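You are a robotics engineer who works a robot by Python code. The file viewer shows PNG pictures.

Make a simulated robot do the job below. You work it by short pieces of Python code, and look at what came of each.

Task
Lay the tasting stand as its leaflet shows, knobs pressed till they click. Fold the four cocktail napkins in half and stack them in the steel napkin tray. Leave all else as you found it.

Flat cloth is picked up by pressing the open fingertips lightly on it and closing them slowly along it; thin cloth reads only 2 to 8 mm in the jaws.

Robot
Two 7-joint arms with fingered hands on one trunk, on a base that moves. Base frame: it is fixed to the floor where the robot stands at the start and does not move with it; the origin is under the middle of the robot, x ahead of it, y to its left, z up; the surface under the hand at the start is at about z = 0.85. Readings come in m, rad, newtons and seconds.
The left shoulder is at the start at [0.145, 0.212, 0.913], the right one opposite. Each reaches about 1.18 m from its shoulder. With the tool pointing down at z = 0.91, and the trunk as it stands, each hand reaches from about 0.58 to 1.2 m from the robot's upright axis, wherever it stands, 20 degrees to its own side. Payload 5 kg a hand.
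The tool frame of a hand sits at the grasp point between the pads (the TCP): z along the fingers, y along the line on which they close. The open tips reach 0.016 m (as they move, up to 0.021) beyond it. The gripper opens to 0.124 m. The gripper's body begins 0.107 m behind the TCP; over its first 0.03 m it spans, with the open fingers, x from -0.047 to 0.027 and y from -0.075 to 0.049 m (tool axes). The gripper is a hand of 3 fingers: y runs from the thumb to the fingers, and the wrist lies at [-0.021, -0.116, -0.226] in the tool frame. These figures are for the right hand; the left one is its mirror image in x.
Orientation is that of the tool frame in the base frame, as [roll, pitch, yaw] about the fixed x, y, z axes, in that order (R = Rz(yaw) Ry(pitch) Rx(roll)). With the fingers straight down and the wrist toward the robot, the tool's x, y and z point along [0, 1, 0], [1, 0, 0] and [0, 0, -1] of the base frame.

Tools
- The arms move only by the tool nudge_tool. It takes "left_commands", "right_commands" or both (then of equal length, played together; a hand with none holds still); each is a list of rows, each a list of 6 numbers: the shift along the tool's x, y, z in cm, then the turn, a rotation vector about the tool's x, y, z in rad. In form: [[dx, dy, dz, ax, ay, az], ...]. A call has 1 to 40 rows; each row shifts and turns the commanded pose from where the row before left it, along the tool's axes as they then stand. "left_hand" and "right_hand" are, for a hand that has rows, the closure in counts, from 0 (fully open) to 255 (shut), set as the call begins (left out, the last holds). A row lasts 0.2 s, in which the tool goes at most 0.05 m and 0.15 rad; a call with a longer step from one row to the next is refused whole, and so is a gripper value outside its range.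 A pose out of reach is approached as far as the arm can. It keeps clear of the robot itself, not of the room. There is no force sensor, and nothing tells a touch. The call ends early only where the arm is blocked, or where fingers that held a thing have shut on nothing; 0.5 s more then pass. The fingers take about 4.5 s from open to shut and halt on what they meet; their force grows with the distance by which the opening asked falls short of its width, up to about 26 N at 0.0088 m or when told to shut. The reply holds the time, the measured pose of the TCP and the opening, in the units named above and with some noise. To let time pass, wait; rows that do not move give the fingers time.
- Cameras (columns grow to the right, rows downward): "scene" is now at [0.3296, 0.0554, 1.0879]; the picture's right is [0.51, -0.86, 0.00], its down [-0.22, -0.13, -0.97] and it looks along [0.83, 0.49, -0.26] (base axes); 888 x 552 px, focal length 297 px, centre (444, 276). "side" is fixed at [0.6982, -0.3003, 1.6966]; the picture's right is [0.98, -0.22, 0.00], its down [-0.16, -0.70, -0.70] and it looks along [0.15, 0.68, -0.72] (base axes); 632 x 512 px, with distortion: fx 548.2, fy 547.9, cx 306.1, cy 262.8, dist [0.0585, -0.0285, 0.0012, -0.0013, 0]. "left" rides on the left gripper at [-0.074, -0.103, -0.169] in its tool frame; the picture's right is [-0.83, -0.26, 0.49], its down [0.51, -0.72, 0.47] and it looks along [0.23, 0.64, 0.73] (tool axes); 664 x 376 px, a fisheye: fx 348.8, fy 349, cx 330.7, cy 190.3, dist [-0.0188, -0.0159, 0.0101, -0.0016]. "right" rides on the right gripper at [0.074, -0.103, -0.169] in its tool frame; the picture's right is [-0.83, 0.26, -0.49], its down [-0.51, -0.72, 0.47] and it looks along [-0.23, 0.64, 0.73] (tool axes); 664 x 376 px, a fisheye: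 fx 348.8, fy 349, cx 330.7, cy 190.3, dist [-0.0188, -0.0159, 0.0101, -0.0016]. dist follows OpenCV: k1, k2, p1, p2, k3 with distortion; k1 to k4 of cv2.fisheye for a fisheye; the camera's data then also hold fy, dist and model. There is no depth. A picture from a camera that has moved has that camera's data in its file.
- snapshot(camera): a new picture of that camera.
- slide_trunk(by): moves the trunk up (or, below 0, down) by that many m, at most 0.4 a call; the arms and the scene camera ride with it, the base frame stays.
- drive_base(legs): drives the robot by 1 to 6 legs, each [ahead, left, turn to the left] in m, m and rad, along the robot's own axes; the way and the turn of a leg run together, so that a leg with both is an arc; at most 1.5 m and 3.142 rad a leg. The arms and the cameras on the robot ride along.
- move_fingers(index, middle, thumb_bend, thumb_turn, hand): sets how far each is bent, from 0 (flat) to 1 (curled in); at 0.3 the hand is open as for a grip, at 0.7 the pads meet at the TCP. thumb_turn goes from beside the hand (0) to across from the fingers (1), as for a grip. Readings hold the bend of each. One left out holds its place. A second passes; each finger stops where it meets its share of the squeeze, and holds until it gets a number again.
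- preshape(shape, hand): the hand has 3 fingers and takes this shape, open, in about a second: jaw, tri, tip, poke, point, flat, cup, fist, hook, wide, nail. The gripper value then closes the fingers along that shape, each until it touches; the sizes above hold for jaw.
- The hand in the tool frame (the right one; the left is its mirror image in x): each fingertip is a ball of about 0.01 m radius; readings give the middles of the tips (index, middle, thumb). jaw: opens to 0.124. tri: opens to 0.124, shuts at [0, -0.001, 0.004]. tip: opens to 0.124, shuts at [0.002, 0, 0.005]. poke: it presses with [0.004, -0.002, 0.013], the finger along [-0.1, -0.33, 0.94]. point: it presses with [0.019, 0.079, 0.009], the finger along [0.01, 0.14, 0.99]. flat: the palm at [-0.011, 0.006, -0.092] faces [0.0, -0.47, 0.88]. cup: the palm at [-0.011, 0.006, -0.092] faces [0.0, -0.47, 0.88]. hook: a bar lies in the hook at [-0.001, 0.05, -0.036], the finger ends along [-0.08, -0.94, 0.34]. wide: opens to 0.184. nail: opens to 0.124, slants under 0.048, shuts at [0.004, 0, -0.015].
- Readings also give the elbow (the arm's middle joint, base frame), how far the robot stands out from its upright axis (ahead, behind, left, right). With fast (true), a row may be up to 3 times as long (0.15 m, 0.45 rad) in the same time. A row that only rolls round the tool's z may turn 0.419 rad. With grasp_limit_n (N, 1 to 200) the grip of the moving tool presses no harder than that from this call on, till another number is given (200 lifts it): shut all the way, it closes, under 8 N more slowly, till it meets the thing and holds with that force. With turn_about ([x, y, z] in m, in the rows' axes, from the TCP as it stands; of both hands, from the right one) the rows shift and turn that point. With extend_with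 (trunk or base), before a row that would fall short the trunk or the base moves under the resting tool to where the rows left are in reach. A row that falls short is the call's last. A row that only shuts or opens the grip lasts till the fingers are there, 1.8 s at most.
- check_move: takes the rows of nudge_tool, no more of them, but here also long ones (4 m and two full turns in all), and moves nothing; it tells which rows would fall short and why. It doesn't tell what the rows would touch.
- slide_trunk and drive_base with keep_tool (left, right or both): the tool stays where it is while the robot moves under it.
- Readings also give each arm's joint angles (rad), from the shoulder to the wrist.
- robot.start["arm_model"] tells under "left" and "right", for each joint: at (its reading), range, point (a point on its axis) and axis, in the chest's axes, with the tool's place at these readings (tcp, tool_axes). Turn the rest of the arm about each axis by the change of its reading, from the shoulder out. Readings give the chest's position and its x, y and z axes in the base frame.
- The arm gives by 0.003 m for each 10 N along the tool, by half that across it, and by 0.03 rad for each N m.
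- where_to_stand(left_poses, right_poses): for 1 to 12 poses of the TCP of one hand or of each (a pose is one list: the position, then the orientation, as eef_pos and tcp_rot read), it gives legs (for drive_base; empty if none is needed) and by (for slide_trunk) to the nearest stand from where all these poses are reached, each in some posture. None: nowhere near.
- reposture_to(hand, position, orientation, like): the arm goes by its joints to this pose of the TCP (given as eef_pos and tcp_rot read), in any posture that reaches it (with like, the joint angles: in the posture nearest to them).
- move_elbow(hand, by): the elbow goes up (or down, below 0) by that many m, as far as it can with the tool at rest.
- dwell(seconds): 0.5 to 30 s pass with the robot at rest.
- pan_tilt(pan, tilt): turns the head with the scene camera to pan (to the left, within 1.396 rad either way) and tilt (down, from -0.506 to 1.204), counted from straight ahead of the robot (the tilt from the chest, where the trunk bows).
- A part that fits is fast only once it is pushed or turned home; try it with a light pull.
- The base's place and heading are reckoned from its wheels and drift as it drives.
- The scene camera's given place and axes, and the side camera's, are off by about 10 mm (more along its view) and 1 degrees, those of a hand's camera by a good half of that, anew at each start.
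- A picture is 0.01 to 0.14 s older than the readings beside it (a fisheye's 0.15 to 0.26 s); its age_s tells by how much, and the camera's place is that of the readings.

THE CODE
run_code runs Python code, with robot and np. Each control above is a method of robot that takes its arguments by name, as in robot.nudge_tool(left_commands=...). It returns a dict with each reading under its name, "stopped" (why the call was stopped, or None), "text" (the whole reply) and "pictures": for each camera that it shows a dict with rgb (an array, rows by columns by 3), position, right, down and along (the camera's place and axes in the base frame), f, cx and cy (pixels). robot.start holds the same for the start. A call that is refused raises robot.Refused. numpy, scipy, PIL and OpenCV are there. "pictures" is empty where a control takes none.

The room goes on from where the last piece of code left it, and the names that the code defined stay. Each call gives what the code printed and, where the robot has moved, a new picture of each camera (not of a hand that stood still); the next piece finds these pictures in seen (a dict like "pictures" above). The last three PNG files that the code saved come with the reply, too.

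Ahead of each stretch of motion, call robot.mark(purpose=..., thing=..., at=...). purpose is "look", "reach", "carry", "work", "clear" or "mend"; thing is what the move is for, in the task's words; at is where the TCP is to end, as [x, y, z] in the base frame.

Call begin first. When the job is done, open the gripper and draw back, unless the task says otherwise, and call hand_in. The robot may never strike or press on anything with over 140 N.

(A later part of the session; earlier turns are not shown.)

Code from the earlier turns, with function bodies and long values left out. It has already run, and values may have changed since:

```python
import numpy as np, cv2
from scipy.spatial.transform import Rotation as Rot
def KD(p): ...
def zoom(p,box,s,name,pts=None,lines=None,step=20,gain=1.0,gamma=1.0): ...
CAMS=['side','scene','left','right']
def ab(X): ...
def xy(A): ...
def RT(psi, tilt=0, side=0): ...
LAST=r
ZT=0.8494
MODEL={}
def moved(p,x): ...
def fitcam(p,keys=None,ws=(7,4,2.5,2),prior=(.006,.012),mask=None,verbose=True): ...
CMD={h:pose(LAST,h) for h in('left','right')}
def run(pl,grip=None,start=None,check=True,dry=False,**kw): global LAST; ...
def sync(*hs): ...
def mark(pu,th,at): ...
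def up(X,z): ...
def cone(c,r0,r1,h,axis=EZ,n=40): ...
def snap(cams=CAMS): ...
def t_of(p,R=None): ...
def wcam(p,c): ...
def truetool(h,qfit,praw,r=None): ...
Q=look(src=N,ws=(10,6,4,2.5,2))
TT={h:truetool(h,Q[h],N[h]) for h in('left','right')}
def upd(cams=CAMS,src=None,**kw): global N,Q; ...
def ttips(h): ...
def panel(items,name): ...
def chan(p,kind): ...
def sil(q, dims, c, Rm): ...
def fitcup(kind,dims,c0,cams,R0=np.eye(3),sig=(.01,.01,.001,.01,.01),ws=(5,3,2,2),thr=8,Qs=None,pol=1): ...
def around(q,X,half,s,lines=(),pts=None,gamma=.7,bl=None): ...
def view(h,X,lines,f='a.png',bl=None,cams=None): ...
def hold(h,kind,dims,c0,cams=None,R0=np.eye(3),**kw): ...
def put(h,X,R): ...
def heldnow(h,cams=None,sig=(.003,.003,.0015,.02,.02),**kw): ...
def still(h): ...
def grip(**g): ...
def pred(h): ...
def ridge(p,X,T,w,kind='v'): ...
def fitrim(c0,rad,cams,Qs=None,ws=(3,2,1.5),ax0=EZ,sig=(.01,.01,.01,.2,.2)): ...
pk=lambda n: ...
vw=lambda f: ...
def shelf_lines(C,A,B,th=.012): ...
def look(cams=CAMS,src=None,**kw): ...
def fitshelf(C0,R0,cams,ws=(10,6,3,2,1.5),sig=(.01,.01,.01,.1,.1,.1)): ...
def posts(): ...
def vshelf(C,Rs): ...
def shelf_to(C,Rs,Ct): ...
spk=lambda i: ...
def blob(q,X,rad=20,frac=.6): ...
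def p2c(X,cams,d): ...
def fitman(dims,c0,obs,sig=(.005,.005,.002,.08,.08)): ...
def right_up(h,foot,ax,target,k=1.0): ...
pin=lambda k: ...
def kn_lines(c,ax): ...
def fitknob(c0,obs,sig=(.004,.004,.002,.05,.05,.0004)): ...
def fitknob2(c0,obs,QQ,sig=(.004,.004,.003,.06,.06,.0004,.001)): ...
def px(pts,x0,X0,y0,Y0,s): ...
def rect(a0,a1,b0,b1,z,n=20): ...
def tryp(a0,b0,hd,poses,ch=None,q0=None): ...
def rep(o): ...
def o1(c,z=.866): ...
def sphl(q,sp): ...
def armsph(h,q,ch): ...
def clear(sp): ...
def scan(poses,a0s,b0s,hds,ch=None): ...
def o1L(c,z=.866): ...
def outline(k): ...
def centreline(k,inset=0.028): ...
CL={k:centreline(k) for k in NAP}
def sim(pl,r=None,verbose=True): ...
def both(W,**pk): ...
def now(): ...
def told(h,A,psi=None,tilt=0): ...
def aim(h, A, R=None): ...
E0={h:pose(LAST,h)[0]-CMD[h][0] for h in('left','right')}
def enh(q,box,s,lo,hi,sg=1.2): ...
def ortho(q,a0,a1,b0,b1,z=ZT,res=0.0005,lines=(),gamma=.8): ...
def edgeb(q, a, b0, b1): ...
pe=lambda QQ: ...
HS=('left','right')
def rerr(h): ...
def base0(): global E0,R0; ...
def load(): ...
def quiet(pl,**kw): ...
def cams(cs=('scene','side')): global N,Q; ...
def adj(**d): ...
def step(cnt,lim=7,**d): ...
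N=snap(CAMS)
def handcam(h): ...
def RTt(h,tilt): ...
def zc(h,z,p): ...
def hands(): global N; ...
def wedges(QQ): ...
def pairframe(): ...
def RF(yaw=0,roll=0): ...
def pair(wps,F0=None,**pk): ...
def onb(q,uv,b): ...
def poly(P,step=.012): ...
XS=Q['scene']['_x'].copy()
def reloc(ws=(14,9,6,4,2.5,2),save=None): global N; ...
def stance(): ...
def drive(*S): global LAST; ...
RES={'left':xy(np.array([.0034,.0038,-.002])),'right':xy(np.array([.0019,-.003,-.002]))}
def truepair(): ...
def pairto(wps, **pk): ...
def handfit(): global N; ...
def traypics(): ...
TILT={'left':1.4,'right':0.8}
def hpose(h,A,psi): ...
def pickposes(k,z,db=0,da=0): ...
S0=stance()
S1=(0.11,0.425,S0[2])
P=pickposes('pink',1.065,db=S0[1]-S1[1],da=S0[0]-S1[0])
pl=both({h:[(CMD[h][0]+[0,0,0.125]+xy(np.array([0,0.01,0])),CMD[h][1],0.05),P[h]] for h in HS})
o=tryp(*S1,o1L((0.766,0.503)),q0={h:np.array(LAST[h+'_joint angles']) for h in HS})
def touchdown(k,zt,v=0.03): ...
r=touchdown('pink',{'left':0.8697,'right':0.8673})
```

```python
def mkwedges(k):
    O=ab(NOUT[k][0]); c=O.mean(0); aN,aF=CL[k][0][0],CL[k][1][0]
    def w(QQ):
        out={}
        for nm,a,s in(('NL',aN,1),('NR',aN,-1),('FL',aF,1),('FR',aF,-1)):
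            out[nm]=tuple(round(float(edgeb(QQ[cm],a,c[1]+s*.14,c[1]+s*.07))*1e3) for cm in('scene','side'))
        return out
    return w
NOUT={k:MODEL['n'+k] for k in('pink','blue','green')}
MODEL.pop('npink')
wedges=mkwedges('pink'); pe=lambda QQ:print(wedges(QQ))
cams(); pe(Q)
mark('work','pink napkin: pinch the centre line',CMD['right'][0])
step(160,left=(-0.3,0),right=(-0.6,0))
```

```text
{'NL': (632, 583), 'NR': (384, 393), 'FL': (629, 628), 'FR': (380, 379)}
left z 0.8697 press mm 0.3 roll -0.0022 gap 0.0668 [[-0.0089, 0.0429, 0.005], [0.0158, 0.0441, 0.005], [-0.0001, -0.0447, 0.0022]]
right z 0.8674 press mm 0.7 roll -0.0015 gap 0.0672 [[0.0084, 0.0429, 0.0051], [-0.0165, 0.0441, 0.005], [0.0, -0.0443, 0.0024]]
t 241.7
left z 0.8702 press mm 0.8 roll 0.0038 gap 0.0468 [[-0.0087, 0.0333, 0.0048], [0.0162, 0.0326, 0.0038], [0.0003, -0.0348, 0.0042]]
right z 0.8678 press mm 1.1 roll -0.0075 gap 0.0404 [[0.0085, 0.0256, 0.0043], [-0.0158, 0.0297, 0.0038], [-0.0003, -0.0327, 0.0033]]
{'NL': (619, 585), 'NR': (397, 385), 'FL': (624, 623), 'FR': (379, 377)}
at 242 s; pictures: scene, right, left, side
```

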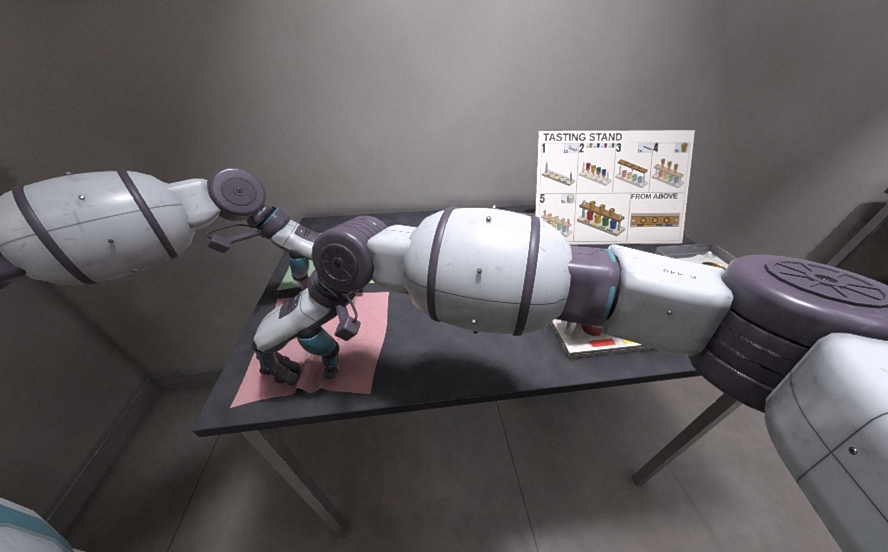

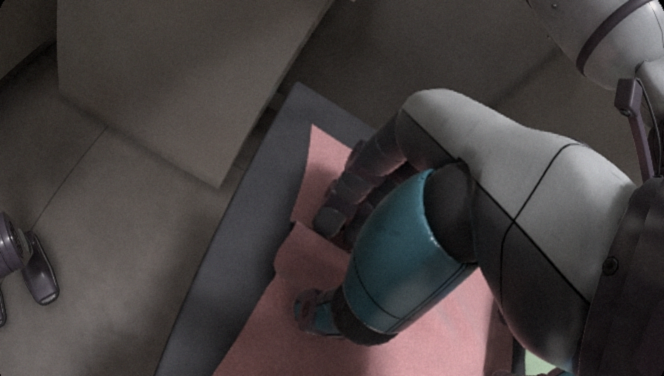

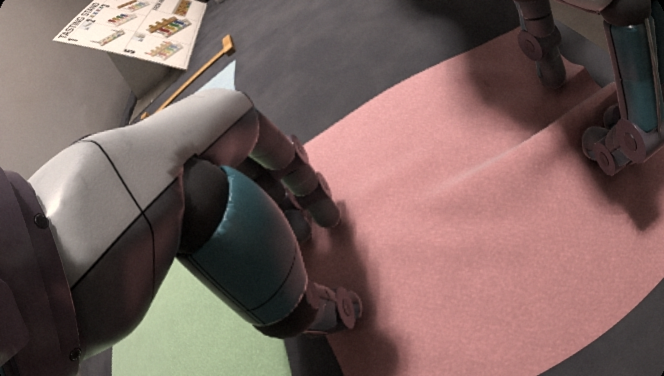

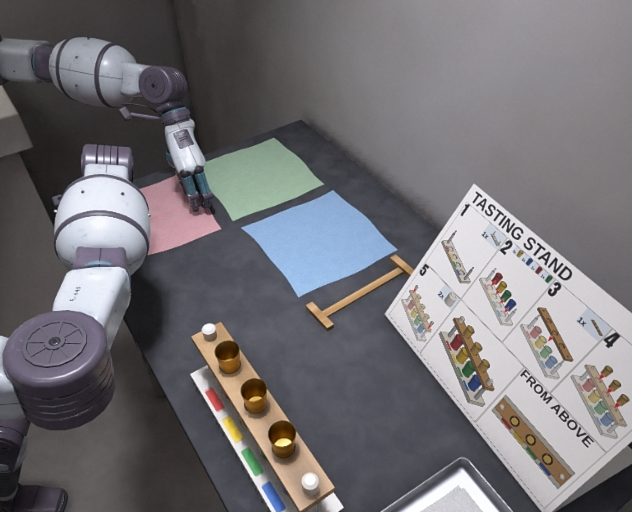

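```python
mark('mend','pink napkin: reset the far pinch',CMD['left'][0])
p,R=CMD['left']; R2=R@Rot.from_rotvec([np.radians(0.7),0,0]).as_matrix(); p2=p+xy(np.array([0,-0.002,-0.0009]))
quiet({'left':[(p+[0,0,0.006],R2)]}); quiet({'left':still('left')},grip={'left':108},grasp_limit_n=7)
quiet({'left':[(p2+[0,0,0.002],R2),(p2,R2)]}); load(); cams(); pe(Q)
mark('work','pink napkin: pinch the centre line',CMD['left'][0])
quiet({'left':still('left')},grip={'left':160},grasp_limit_n=7); load(); cams(); pe(Q)
```

```text
left z 0.8691 press mm 0.6 roll 0.0005 gap 0.069 [[-0.0088, 0.045, 0.0057], [0.0159, 0.0448, 0.0035], [0.0001, -0.0466, 0.0044]]
right z 0.8678 press mm 1.1 roll -0.0075 gap 0.0304 [[0.0085, 0.0216, 0.0055], [-0.0147, 0.023, 0.0048], [-0.0003, -0.0298, 0.0042]]
{'NL': (619, 585), 'NR': (399, 408), 'FL': (625, 624), 'FR': (379, 377)}
left z 0.8689 press mm 0.4 roll 0.0005 gap 0.043 [[-0.0093, 0.0278, 0.0043], [0.0155, 0.0302, 0.0036], [-0.001, -0.0276, 0.0016]]
right z 0.8679 press mm 1.2 roll -0.0075 gap 0.0292 [[0.0076, 0.021, 0.0058], [-0.0146, 0.0213, 0.0048], [-0.0003, -0.0298, 0.0042]]
{'NL': (620, 585), 'NR': (399, 386), 'FL': (576, 606), 'FR': (395, 393)}
at 246 s; pictures: scene, right, left, side
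```

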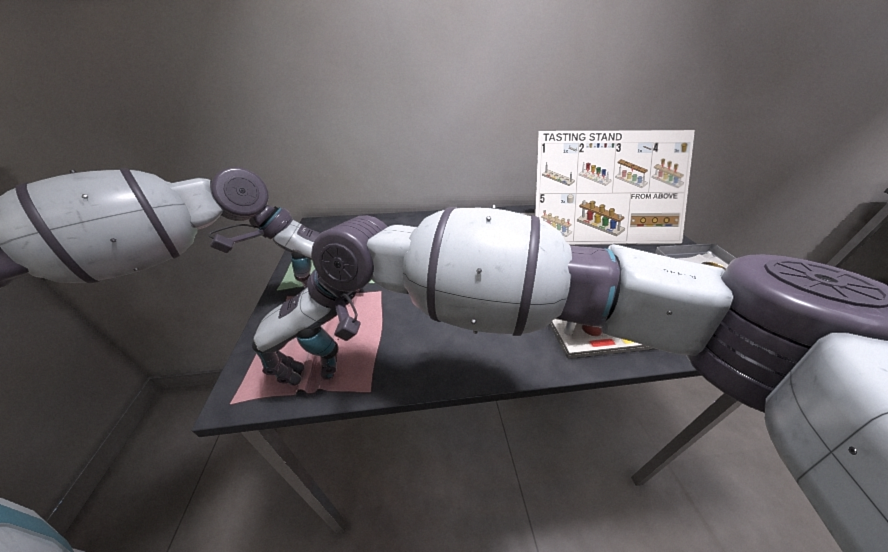

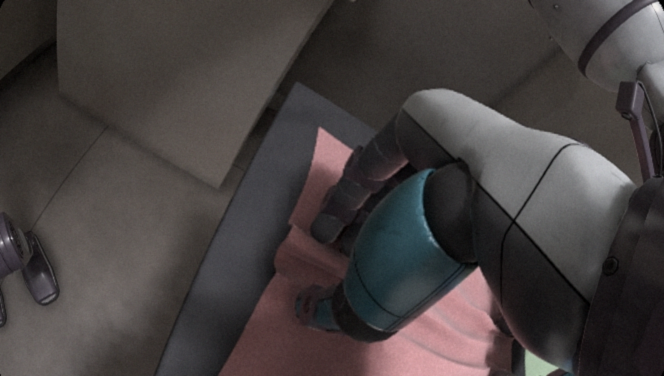

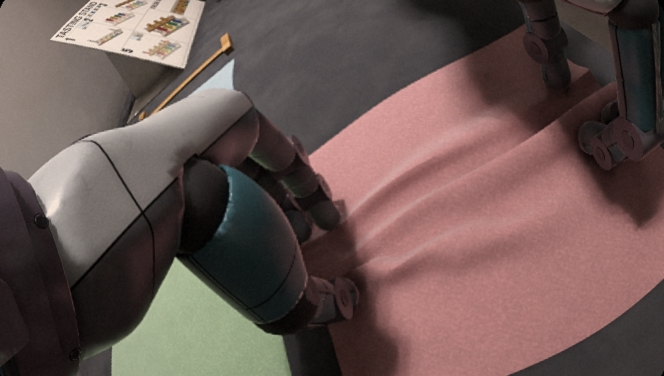

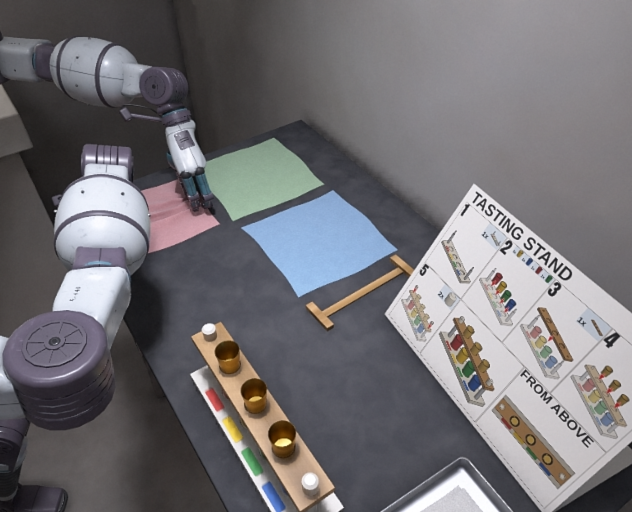

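```python
def shut():
    r=quiet({h:still(h)*12 for h in HS},grip={h:255 for h in HS},grasp_limit_n=7); load()
    if r['stopped']: sync(); base0()
    r=quiet({h:still(h)*3 for h in HS},grip={h:255 for h in HS},grasp_limit_n=14); load()
    if r['stopped']: sync(); base0()
    cams(); pe(Q)
shut()
N=snap(HS)
panel([zoom(N['left'],(280,170,400,330),6,'/tmp/t.bmp',gamma=.55),zoom(N['right'],(260,170,380,330),6,'/tmp/t.bmp',gamma=.55)],'a.png')
```

```text
left z 0.8689 press mm 0.4 roll 0.0005 gap 0.0092 [[-0.0078, 0.0094, 0.0039], [0.0147, 0.0122, 0.0036], [-0.0003, -0.0113, 0.0018]]
right z 0.8673 press mm 0.6 roll -0.0015 gap 0.006 [[0.0079, 0.0068, 0.0046], [-0.0148, 0.0086, 0.0043], [0.0, -0.0119, 0.0018]]
left z 0.8693 press mm 0.8 roll 0.0005 gap 0.0048 [[-0.0068, 0.0079, 0.0036], [0.0141, 0.0079, 0.0035], [-0.001, -0.0082, 0.0021]]
right z 0.8680 press mm 1.3 roll -0.0015 gap 0.0016 [[0.0079, 0.0063, 0.0052], [-0.0164, 0.0062, 0.0041], [0.0002, -0.0122, 0.0026]]
{'NL': (607, 583), 'NR': (417, 385), 'FL': (576, 593), 'FR': (416, 415)}
at 250 s; pictures: scene, right, left, side, a.png
```

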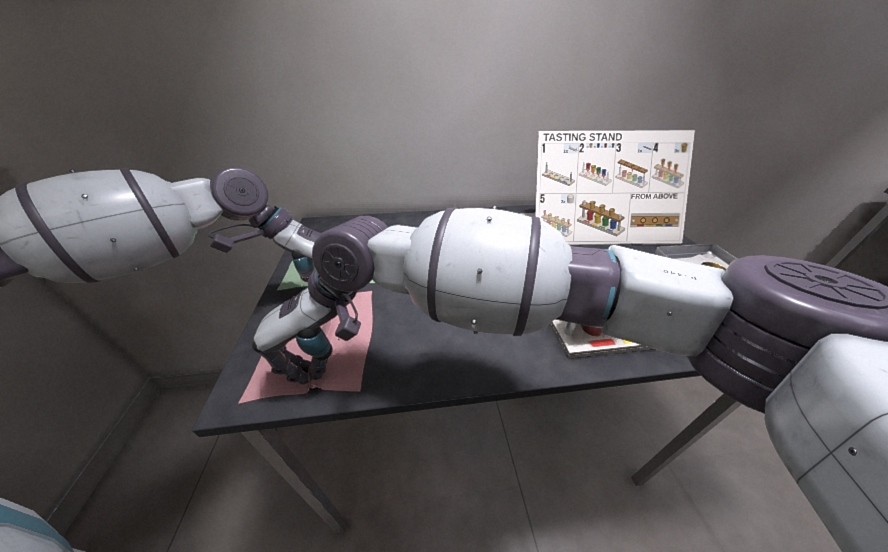

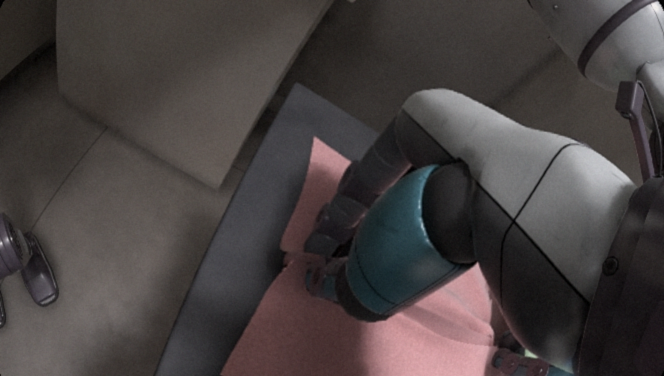

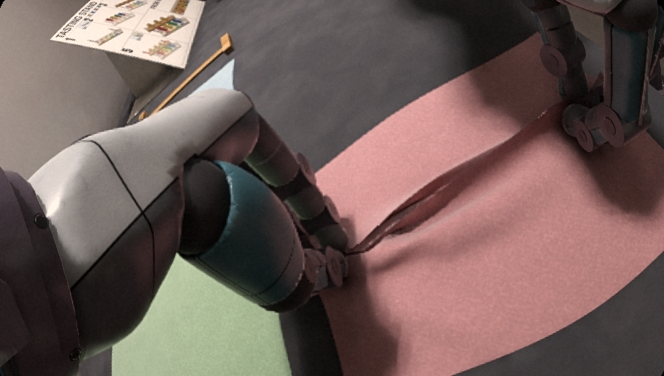

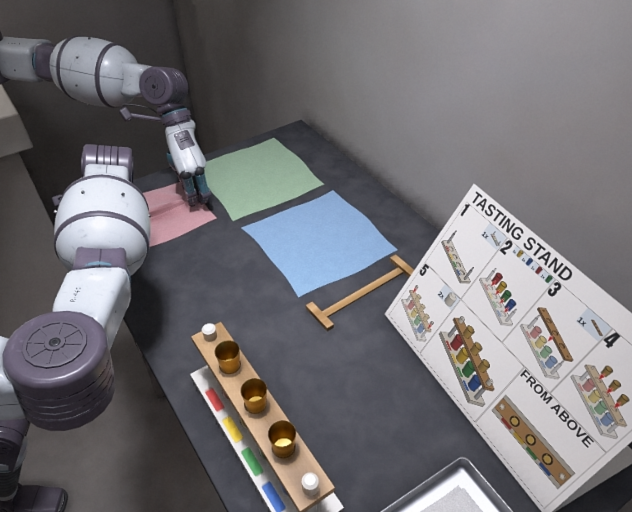

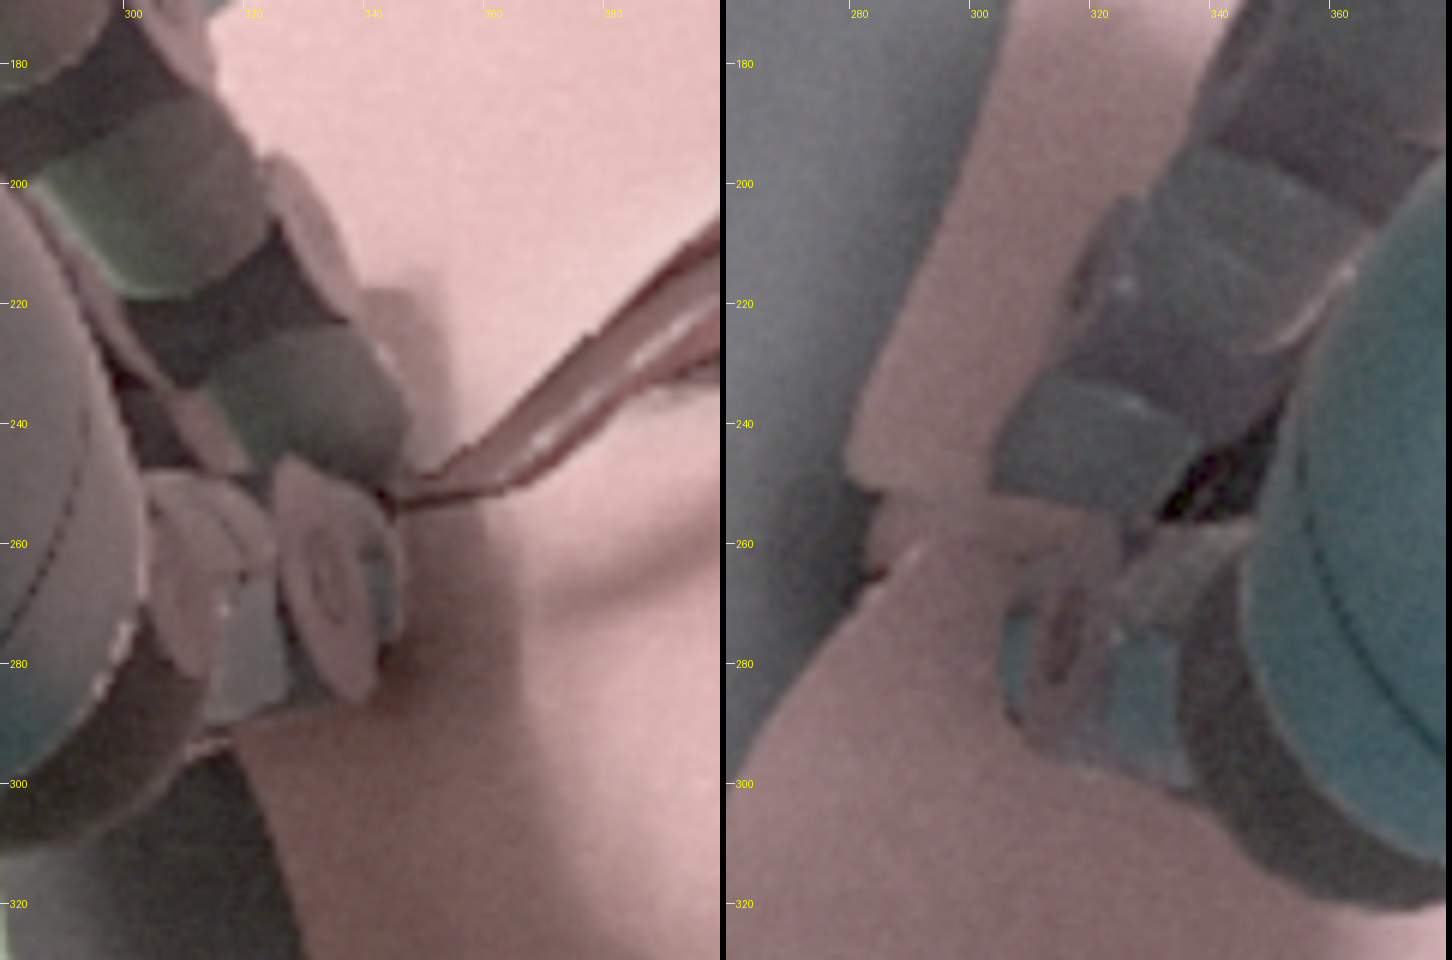

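```python
A,y=truepair(); print(A,y)
pl=pairto([((A[0],A[1],0.99),y,0.05),((0.785,0.43,1.163),0)],v=0.03,up=4)
sim(pl)
mark('work','pink napkin: lift it by the centre line so it folds',pl['right'][-1][0])
r=run(pl)
N=snap(CAMS); Q['scene']=fitcam(moved(wcam(N['scene'],'scene'),XS),ws=(5,3,2)); Q['side']=wcam(N['side'],'side')
panel([zoom(Q['scene'],(270,130,400,310),5,'/tmp/t.bmp',gamma=.6),zoom(Q['side'],(80,60,260,240),5,'/tmp/t.bmp',gamma=.8)],'a.png')
```

```text
[0.7658 0.5018 0.8656] -2.1082817964401785
15 {'room': (np.float64(0.102), 'right', 'stand10', 0), 'self': (np.float64(0.102), 14, 13, 14), 'lim': (np.float64(0.31), 'right', 2, 5)} {'left': array([0.65, 0.88, 1.26]), 'right': array([ 0.47, -0.04,  1.27])}
left n 15 t 252.0 at [0.8673 0.4905 0.9836] err mm [ -18.5   65.8 -182.3] rot [ 0.002 -0.002 -0.037] gap 0.0 elbow [0.6  0.93 1.13] q [-0.03, 1.461, 0.747, 1.93, 1.969, -1.246, -0.738]
right n 15 t 252.0 at [0.6723 0.5078 0.9818] err mm [ -17.7   72.5 -182.3] rot [-0.003 -0.004 -0.038] gap 0.0014 elbow [ 0.5  -0.01  1.18] q [2.154, -0.091, -1.515, 1.74, 1.831, -0.998, -0.379]
STOPPED stopped in row 7 (left hand): the held thing left the tool; the commanded pose is now the measured one
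fit n 374 inl 365 med 0.17 x [-0.0013 -0.0007 -0.0009  0.0014 -0.0021 -0.0007]
at 252 s; pictures: scene, right, left, side, a.png
```

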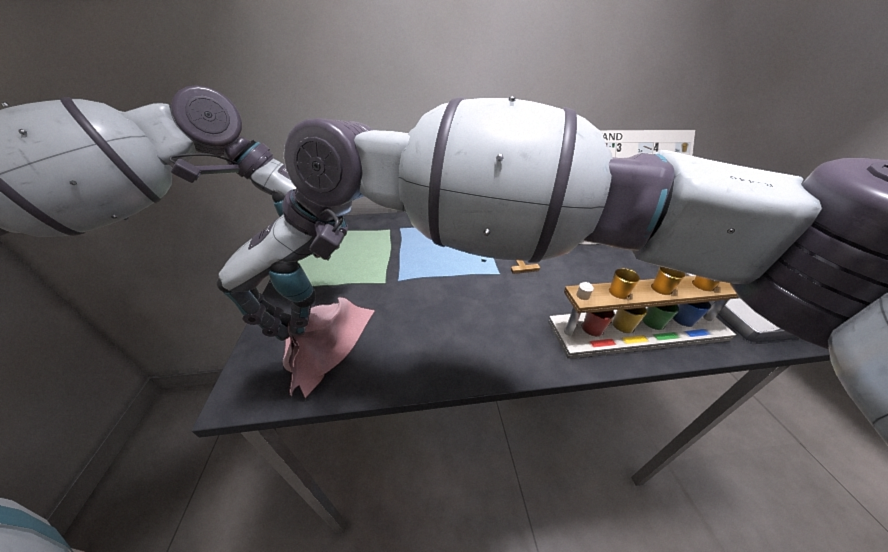

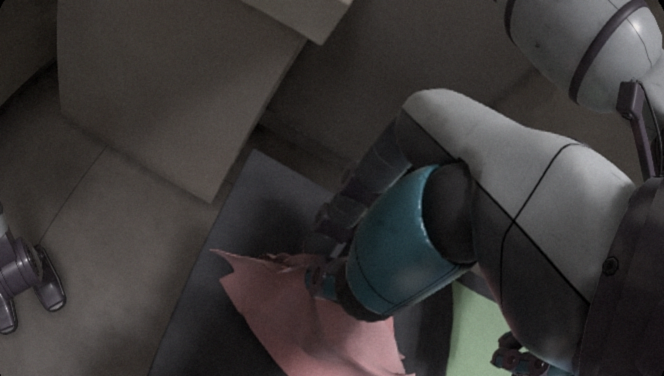

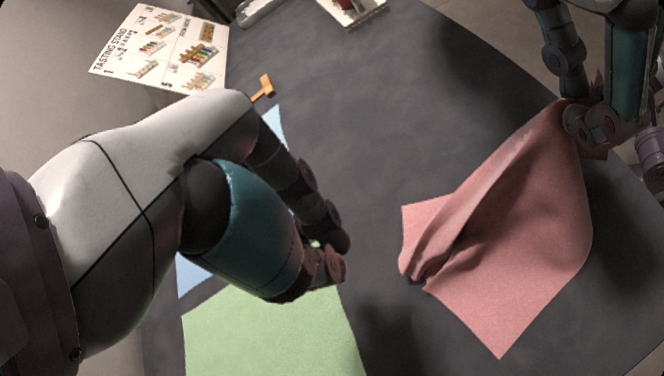

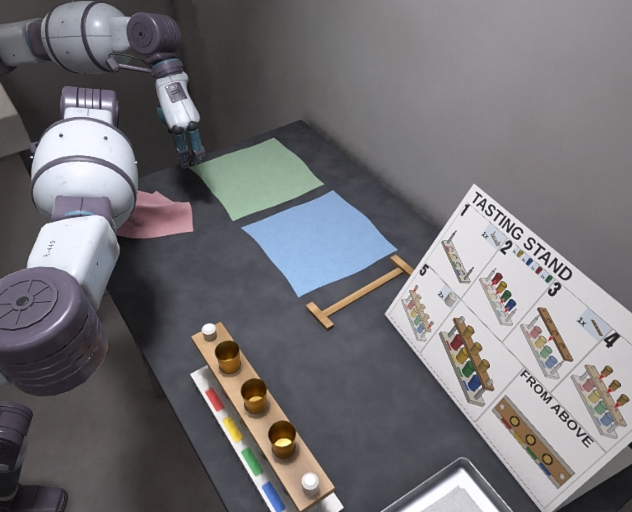

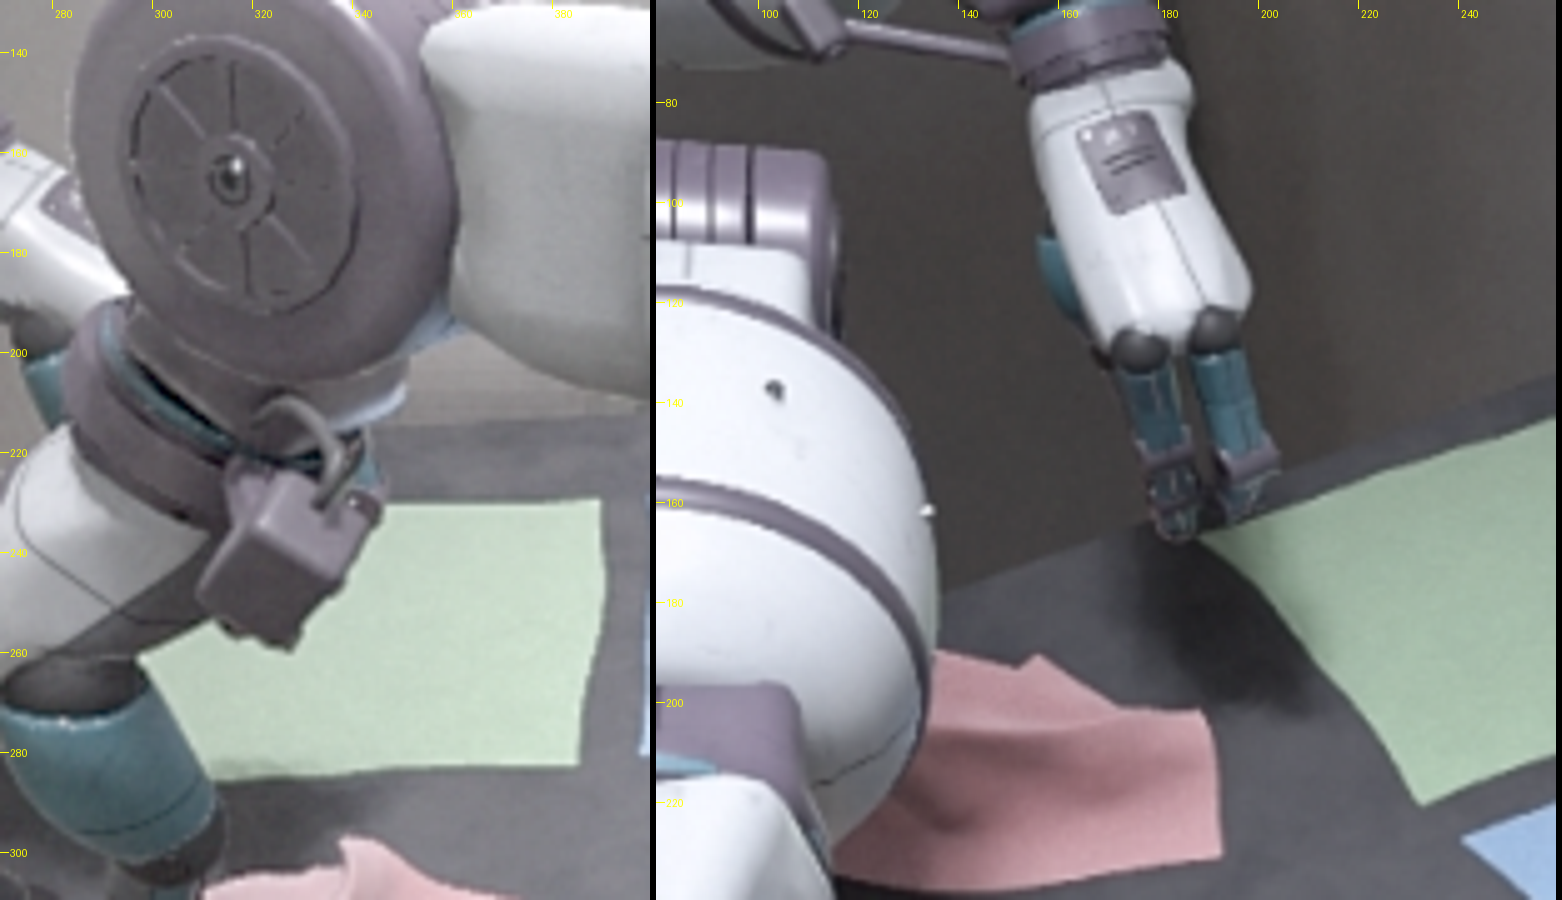

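```python
sync(); handfit()
panel([zoom(Q['left'],(380,90,620,376),3.4,'/tmp/t.bmp',gamma=.7),zoom(Q['side'],(110,175,205,250),10,'/tmp/t.bmp',gamma=.8)],'a.png')
panel([zoom(Q['scene'],(275,285,385,405),8,'/tmp/t.bmp',gamma=.7),zoom(Q['right'],(200,230,440,376),4,'/tmp/t.bmp',gamma=.6)],'b.png')
panel([ortho(Q[c],.60,.92,.36,.66,res=.0005,gamma=.8) for c in('left','side','scene')],'c.png')
```

```text
left true [0.8646 0.4991 0.9837] n 166 res mm [4.  7.4 0.1]
right true [0.6807 0.5016 0.9793] n 12 res mm [15.5 -3.6 -2.5]
at 254 s; pictures: a.png, b.png, c.png
```

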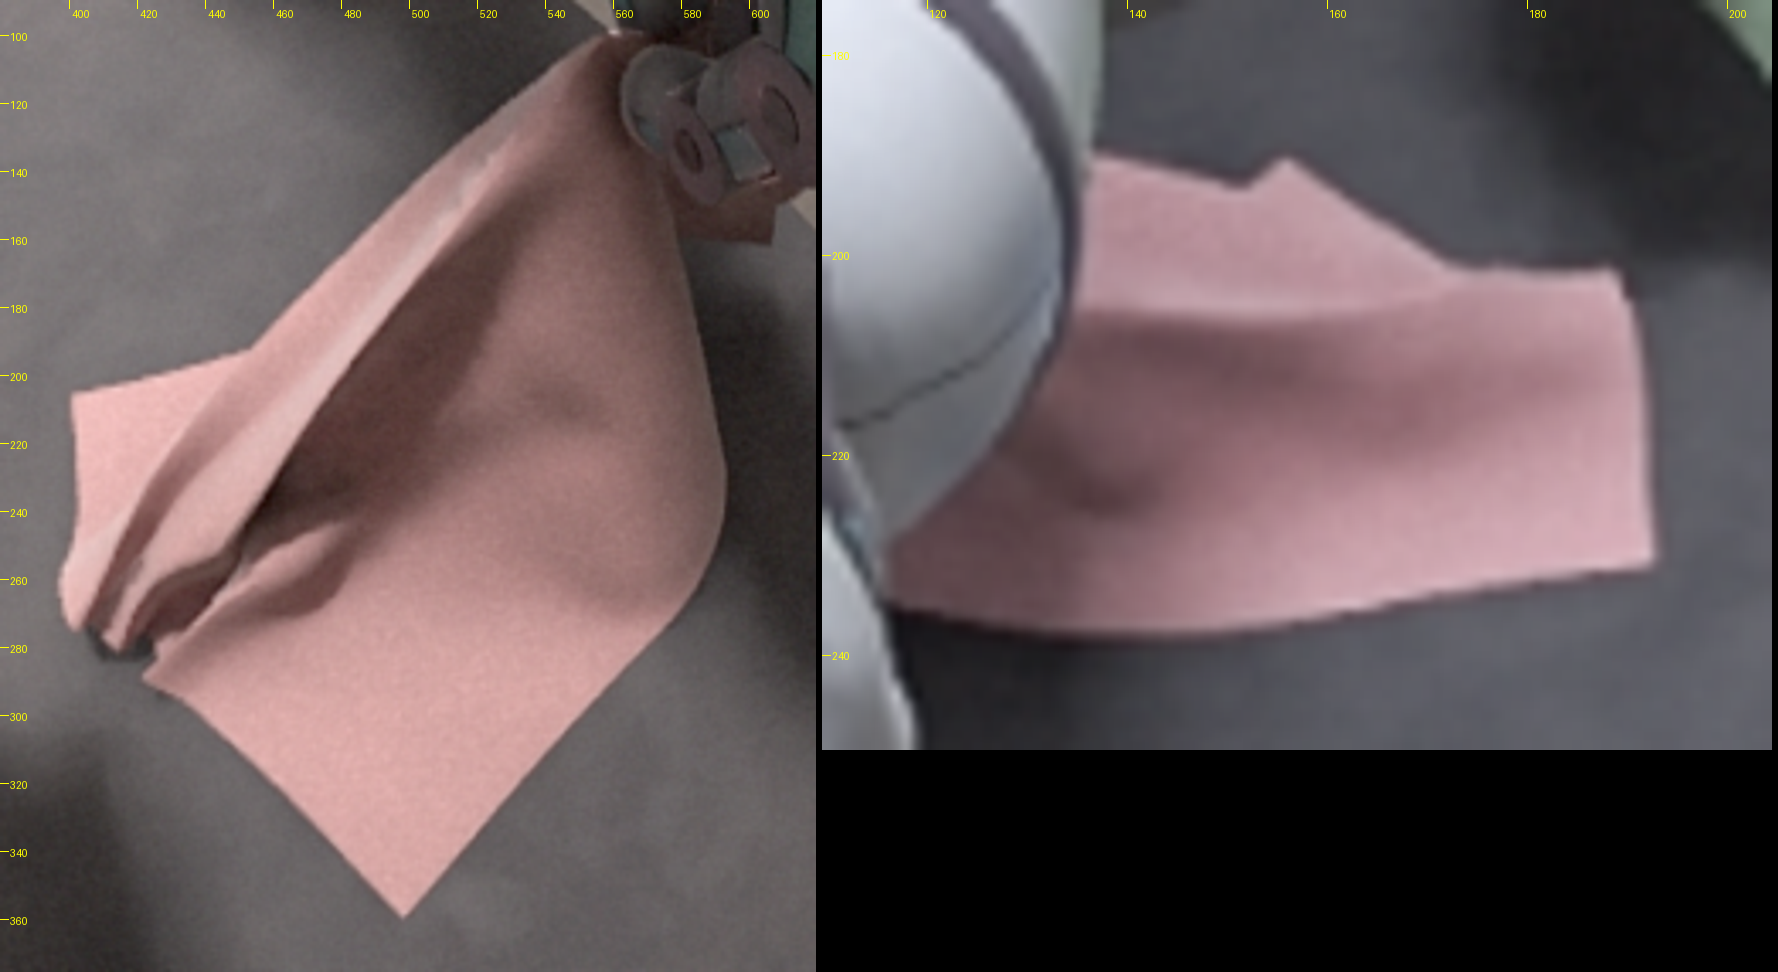

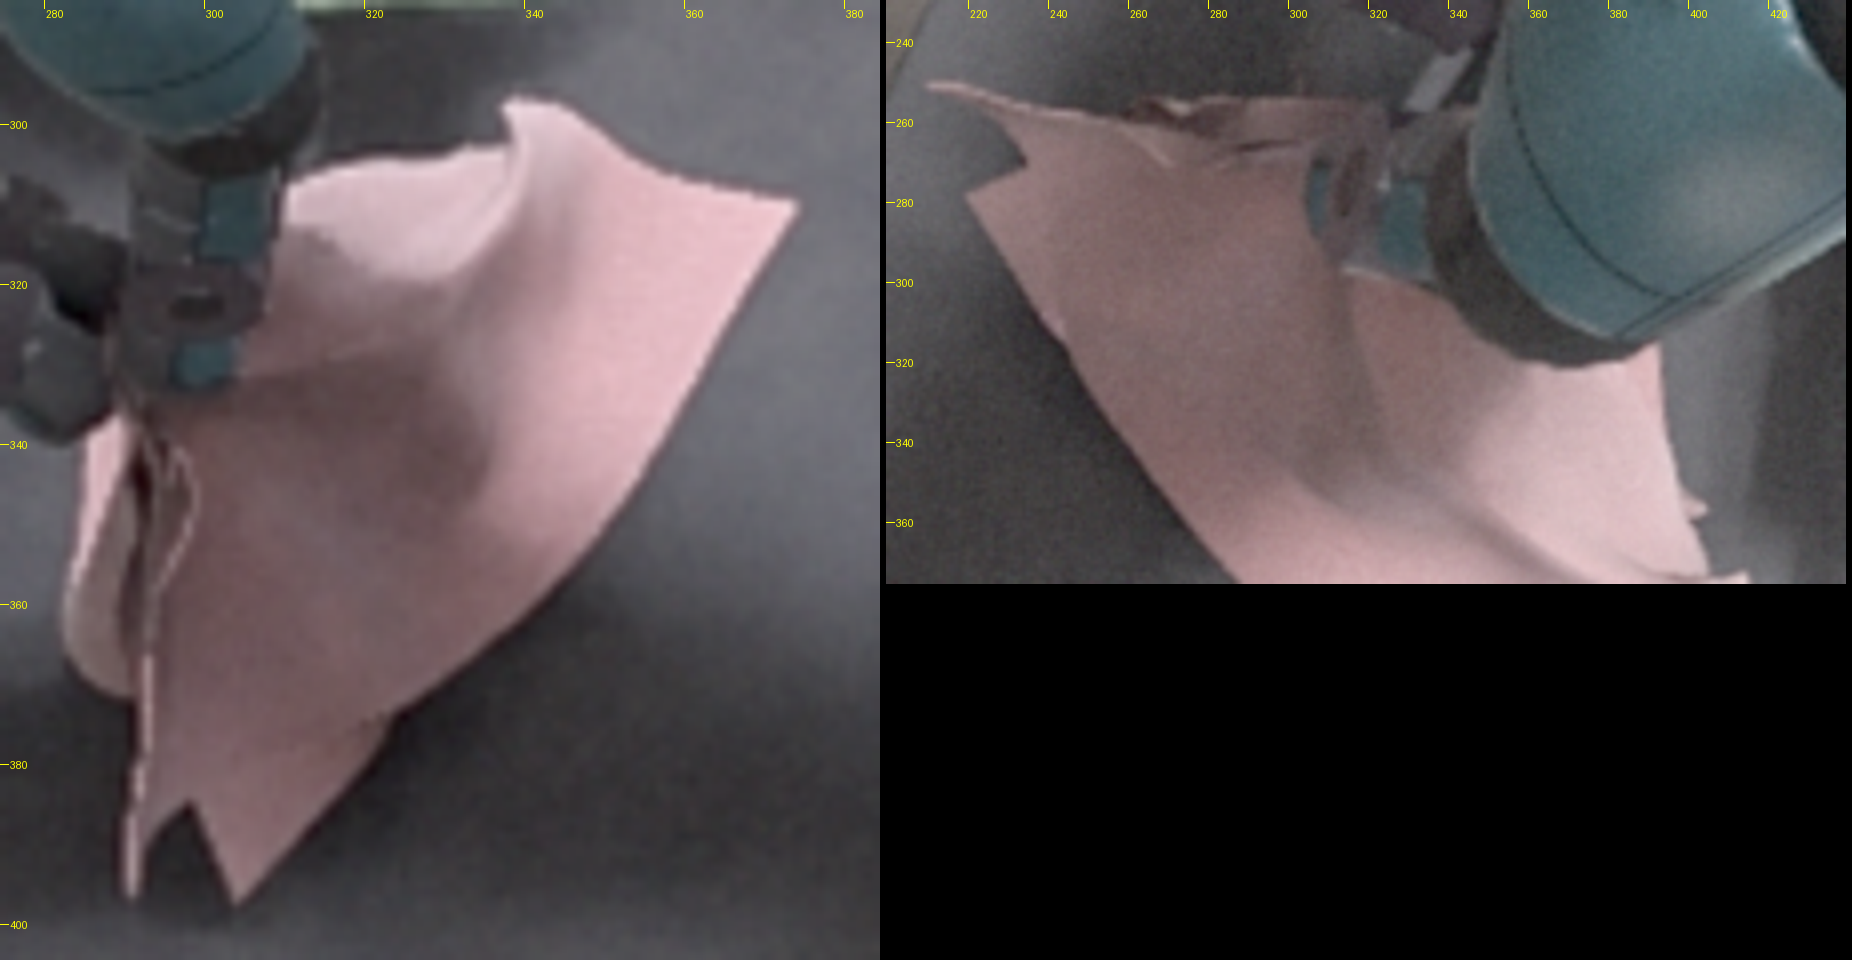

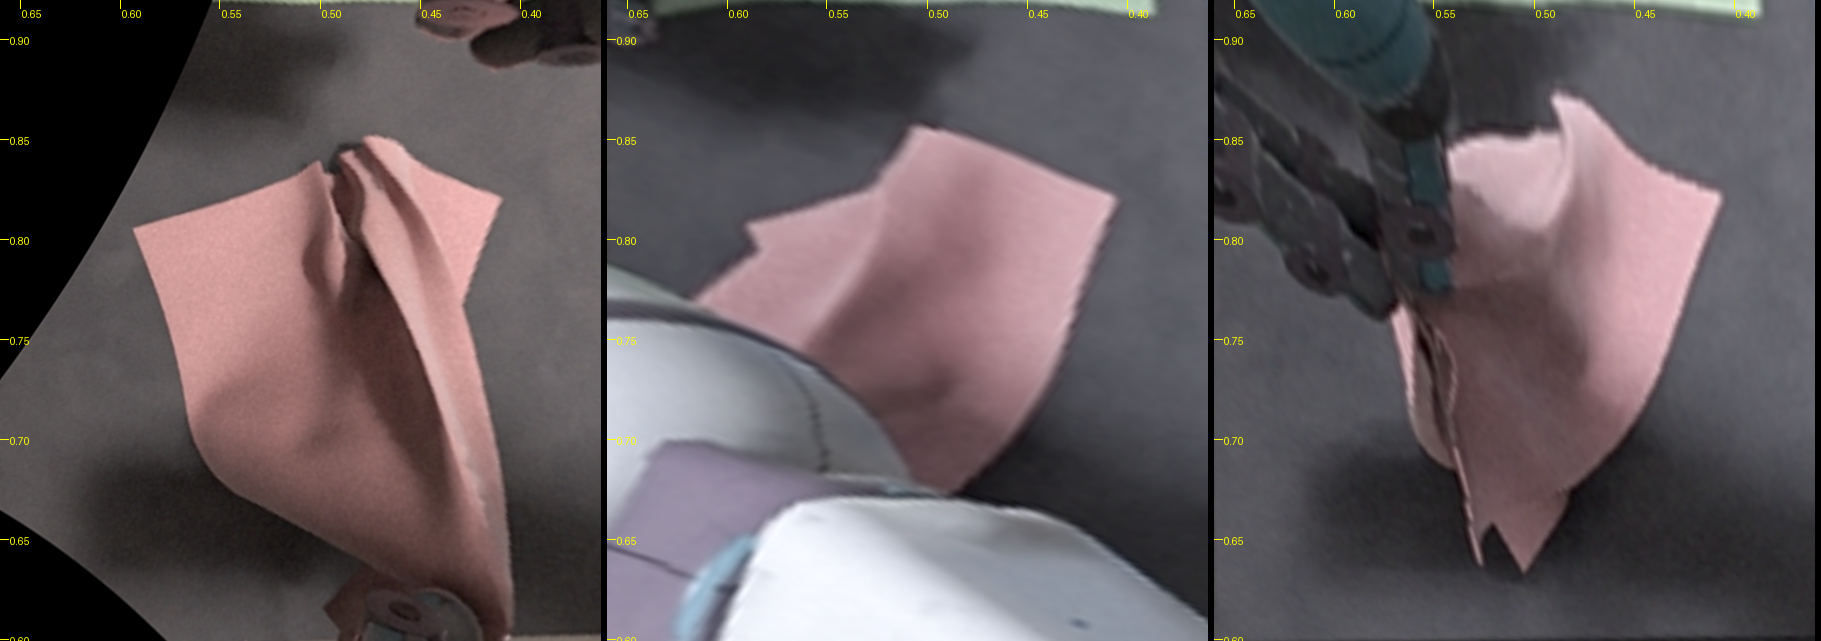

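```python
TILT['left']=0.7
RES['left']=xy(np.array([.0043,.0035,-.0025]))
base0()
pL,RL=hpose('left',(0.812,0.495,0.866),-91); pL=up(pL[:2],0.8683)
pl=both({'left':[(pL+[0,0,0.06],RL,0.03),(pL,RL)],'right':[(CMD['right'][0]-[0,0,0.02],CMD['right'][1])]},v=0.016,down=5)
sim(pl)
mark('mend','pink napkin: draw its far end flat',pL)
r=run(pl,grip={'left':148},grasp_limit_n=14); load()
if r is not None and not r['stopped']:
    quiet({'left':still('left')},grip={'left':15}); load()
    handfit(); panel([ortho(Q[c],.60,.92,.36,.66,res=.0005,gamma=.8,lines=[cone(up(c_[:2],ZT),.01,.01,0)[0] for c_ in ttips('left')]) for c in('left','side','scene')],'c.png')
```

```text
13 {'room': (np.float64(0.159), 'left', 'cab3', 12), 'self': (np.float64(0.031), 14, 16, 12), 'lim': (np.float64(0.31), 'right', 2, 0)} {'left': array([0.56, 0.95, 1.07]), 'right': array([ 0.5 , -0.01,  1.18])}
left n 13 t 257.4 at [0.8156 0.4913 0.8694] err mm [ 1.2 -0.1  1.1] rot [ 0.004 -0.002 -0.002] gap 0.0512 elbow [0.56 0.95 1.07] q [-0.11, 1.314, 0.649, 2.066, 1.799, -1.122, -0.737]
right n 13 t 257.4 at [0.6725 0.5088 0.9617] err mm [ 0.2  1.  -0.1] rot [ 0.     0.002 -0.   ] gap 0.0014 elbow [ 0.5  -0.01  1.17] q [2.129, -0.091, -1.536, 1.742, 1.805, -0.984, -0.38]
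left z 0.8694 press mm 1.1 roll 0.0035 gap 0.0512 [[-0.0095, 0.0353, 0.005], [0.0163, 0.0366, 0.0048], [-0.0002, -0.0377, 0.0038]]
right z 0.9617 press mm -0.1 roll 0.0001 gap 0.0014 [[0.0084, 0.0062, 0.0039], [-0.0164, 0.0062, 0.0041], [0.0005, -0.0103, 0.0031]]
left z 0.8682 press mm -0.1 roll -0.0014 gap 0.1164 [[-0.0095, 0.0677, 0.0049], [0.0161, 0.0695, 0.0054], [0.0, -0.0721, 0.0027]]
right z 0.9617 press mm -0.1 roll 0.0001 gap 0.0014 [[0.0084, 0.0062, 0.0039], [-0.0164, 0.0062, 0.0041], [0.0005, -0.0103, 0.0031]]
left true [0.8114 0.5005 0.8652] n 99 res mm [ 2.8  9.2 -3. ]
right true [0.6675 0.5086 0.9626] n 4 res mm [2.  2.6 0.9]
at 259 s; pictures: scene, right, left, side, c.png
```

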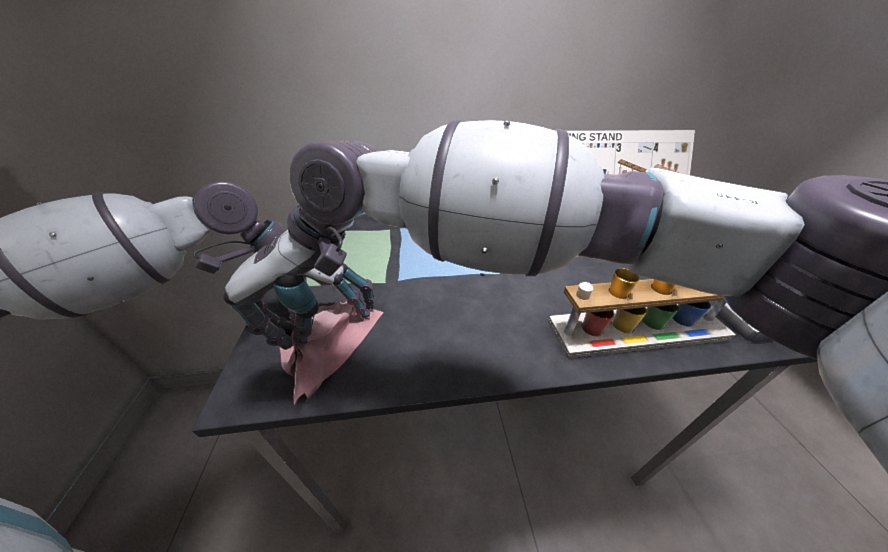

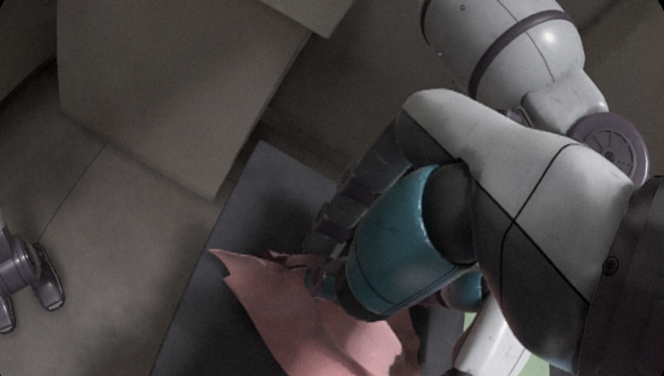

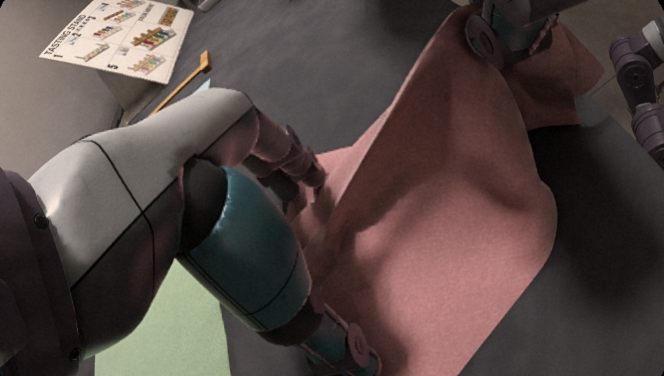

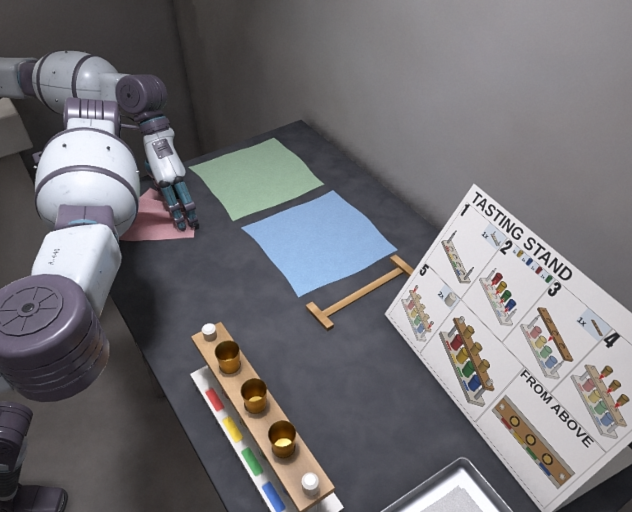

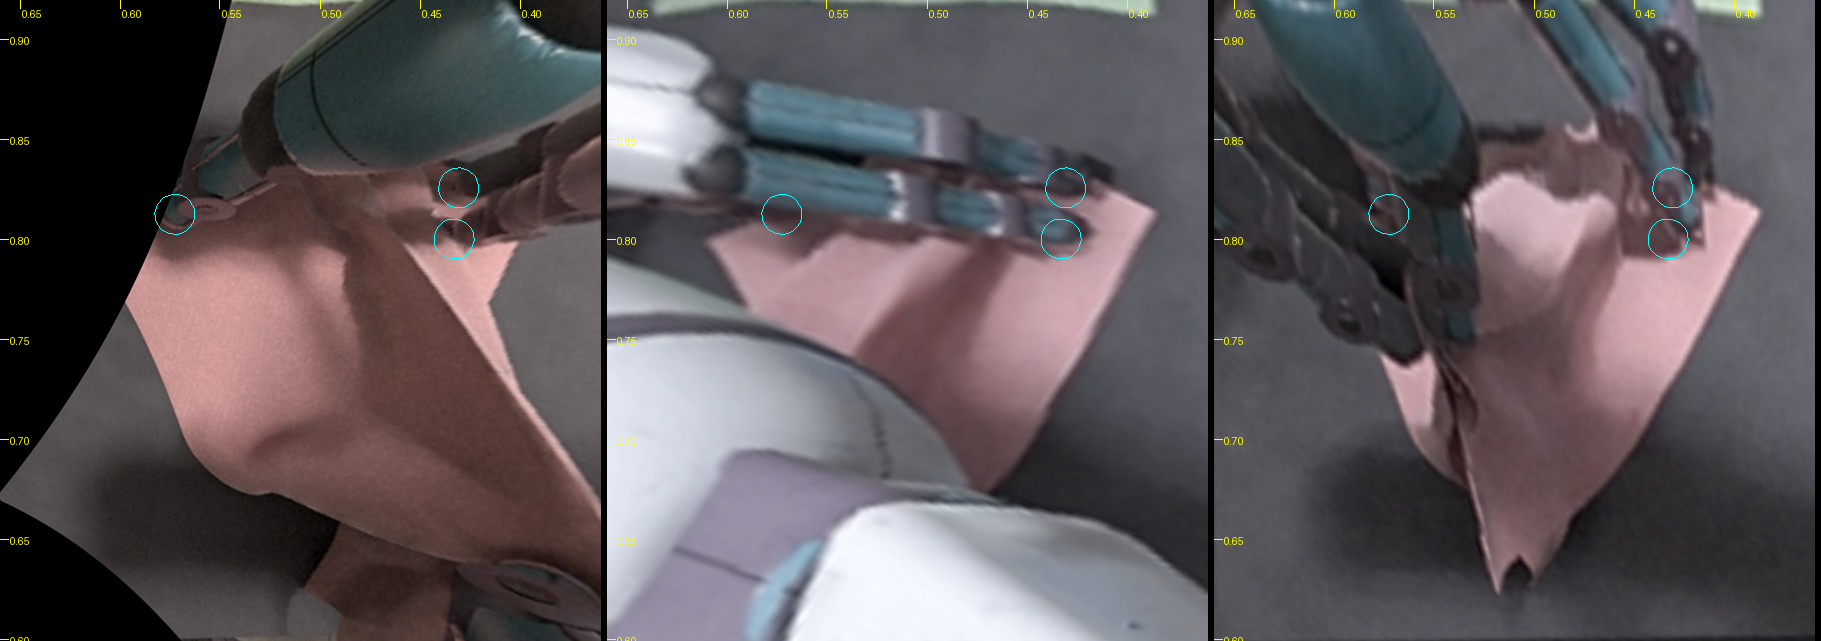

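```python
quiet({'left':[(CMD['left'][0]+[0,0,d],CMD['left'][1]) for d in(0.008,0.02,0.03)],'right':[(CMD['right'][0]+[0,0,d],CMD['right'][1]) for d in(0.006,0.016,0.025)]})
quiet({'left':still('left')},grip={'left':135}); load()
handfit(); panel([ortho(Q[c],.60,.92,.36,.66,res=.0005,gamma=.8,lines=[cone(up(c_[:2],ZT),.01,.01,0)[0] for c_ in ttips('left')]) for c in('left','side','scene')],'c.png')
panel([zoom(Q['left'],(270,60,560,376),3,'/tmp/t.bmp',gamma=.7),zoom(Q['scene'],(290,270,400,380),8,'/tmp/t.bmp',gamma=.7)],'a.png')
```

```text
left z 0.8977 press mm -0.6 roll -0.0005 gap 0.058 [[-0.0073, 0.0381, 0.0051], [0.0148, 0.0379, 0.0053], [0.0007, -0.041, 0.0041]]
right z 0.9862 press mm -0.6 roll 0.0001 gap 0.0014 [[0.0084, 0.0062, 0.0039], [-0.0164, 0.0062, 0.0041], [0.0005, -0.0103, 0.0031]]
left true [0.8132 0.5005 0.8937] n 107 res mm [ 4.1  8.7 -4. ]
right true [0.6675 0.5095 0.9864] n 5 res mm [1.7 3.4 0.2]
at 262 s; pictures: scene, right, left, side, c.png, a.png
```

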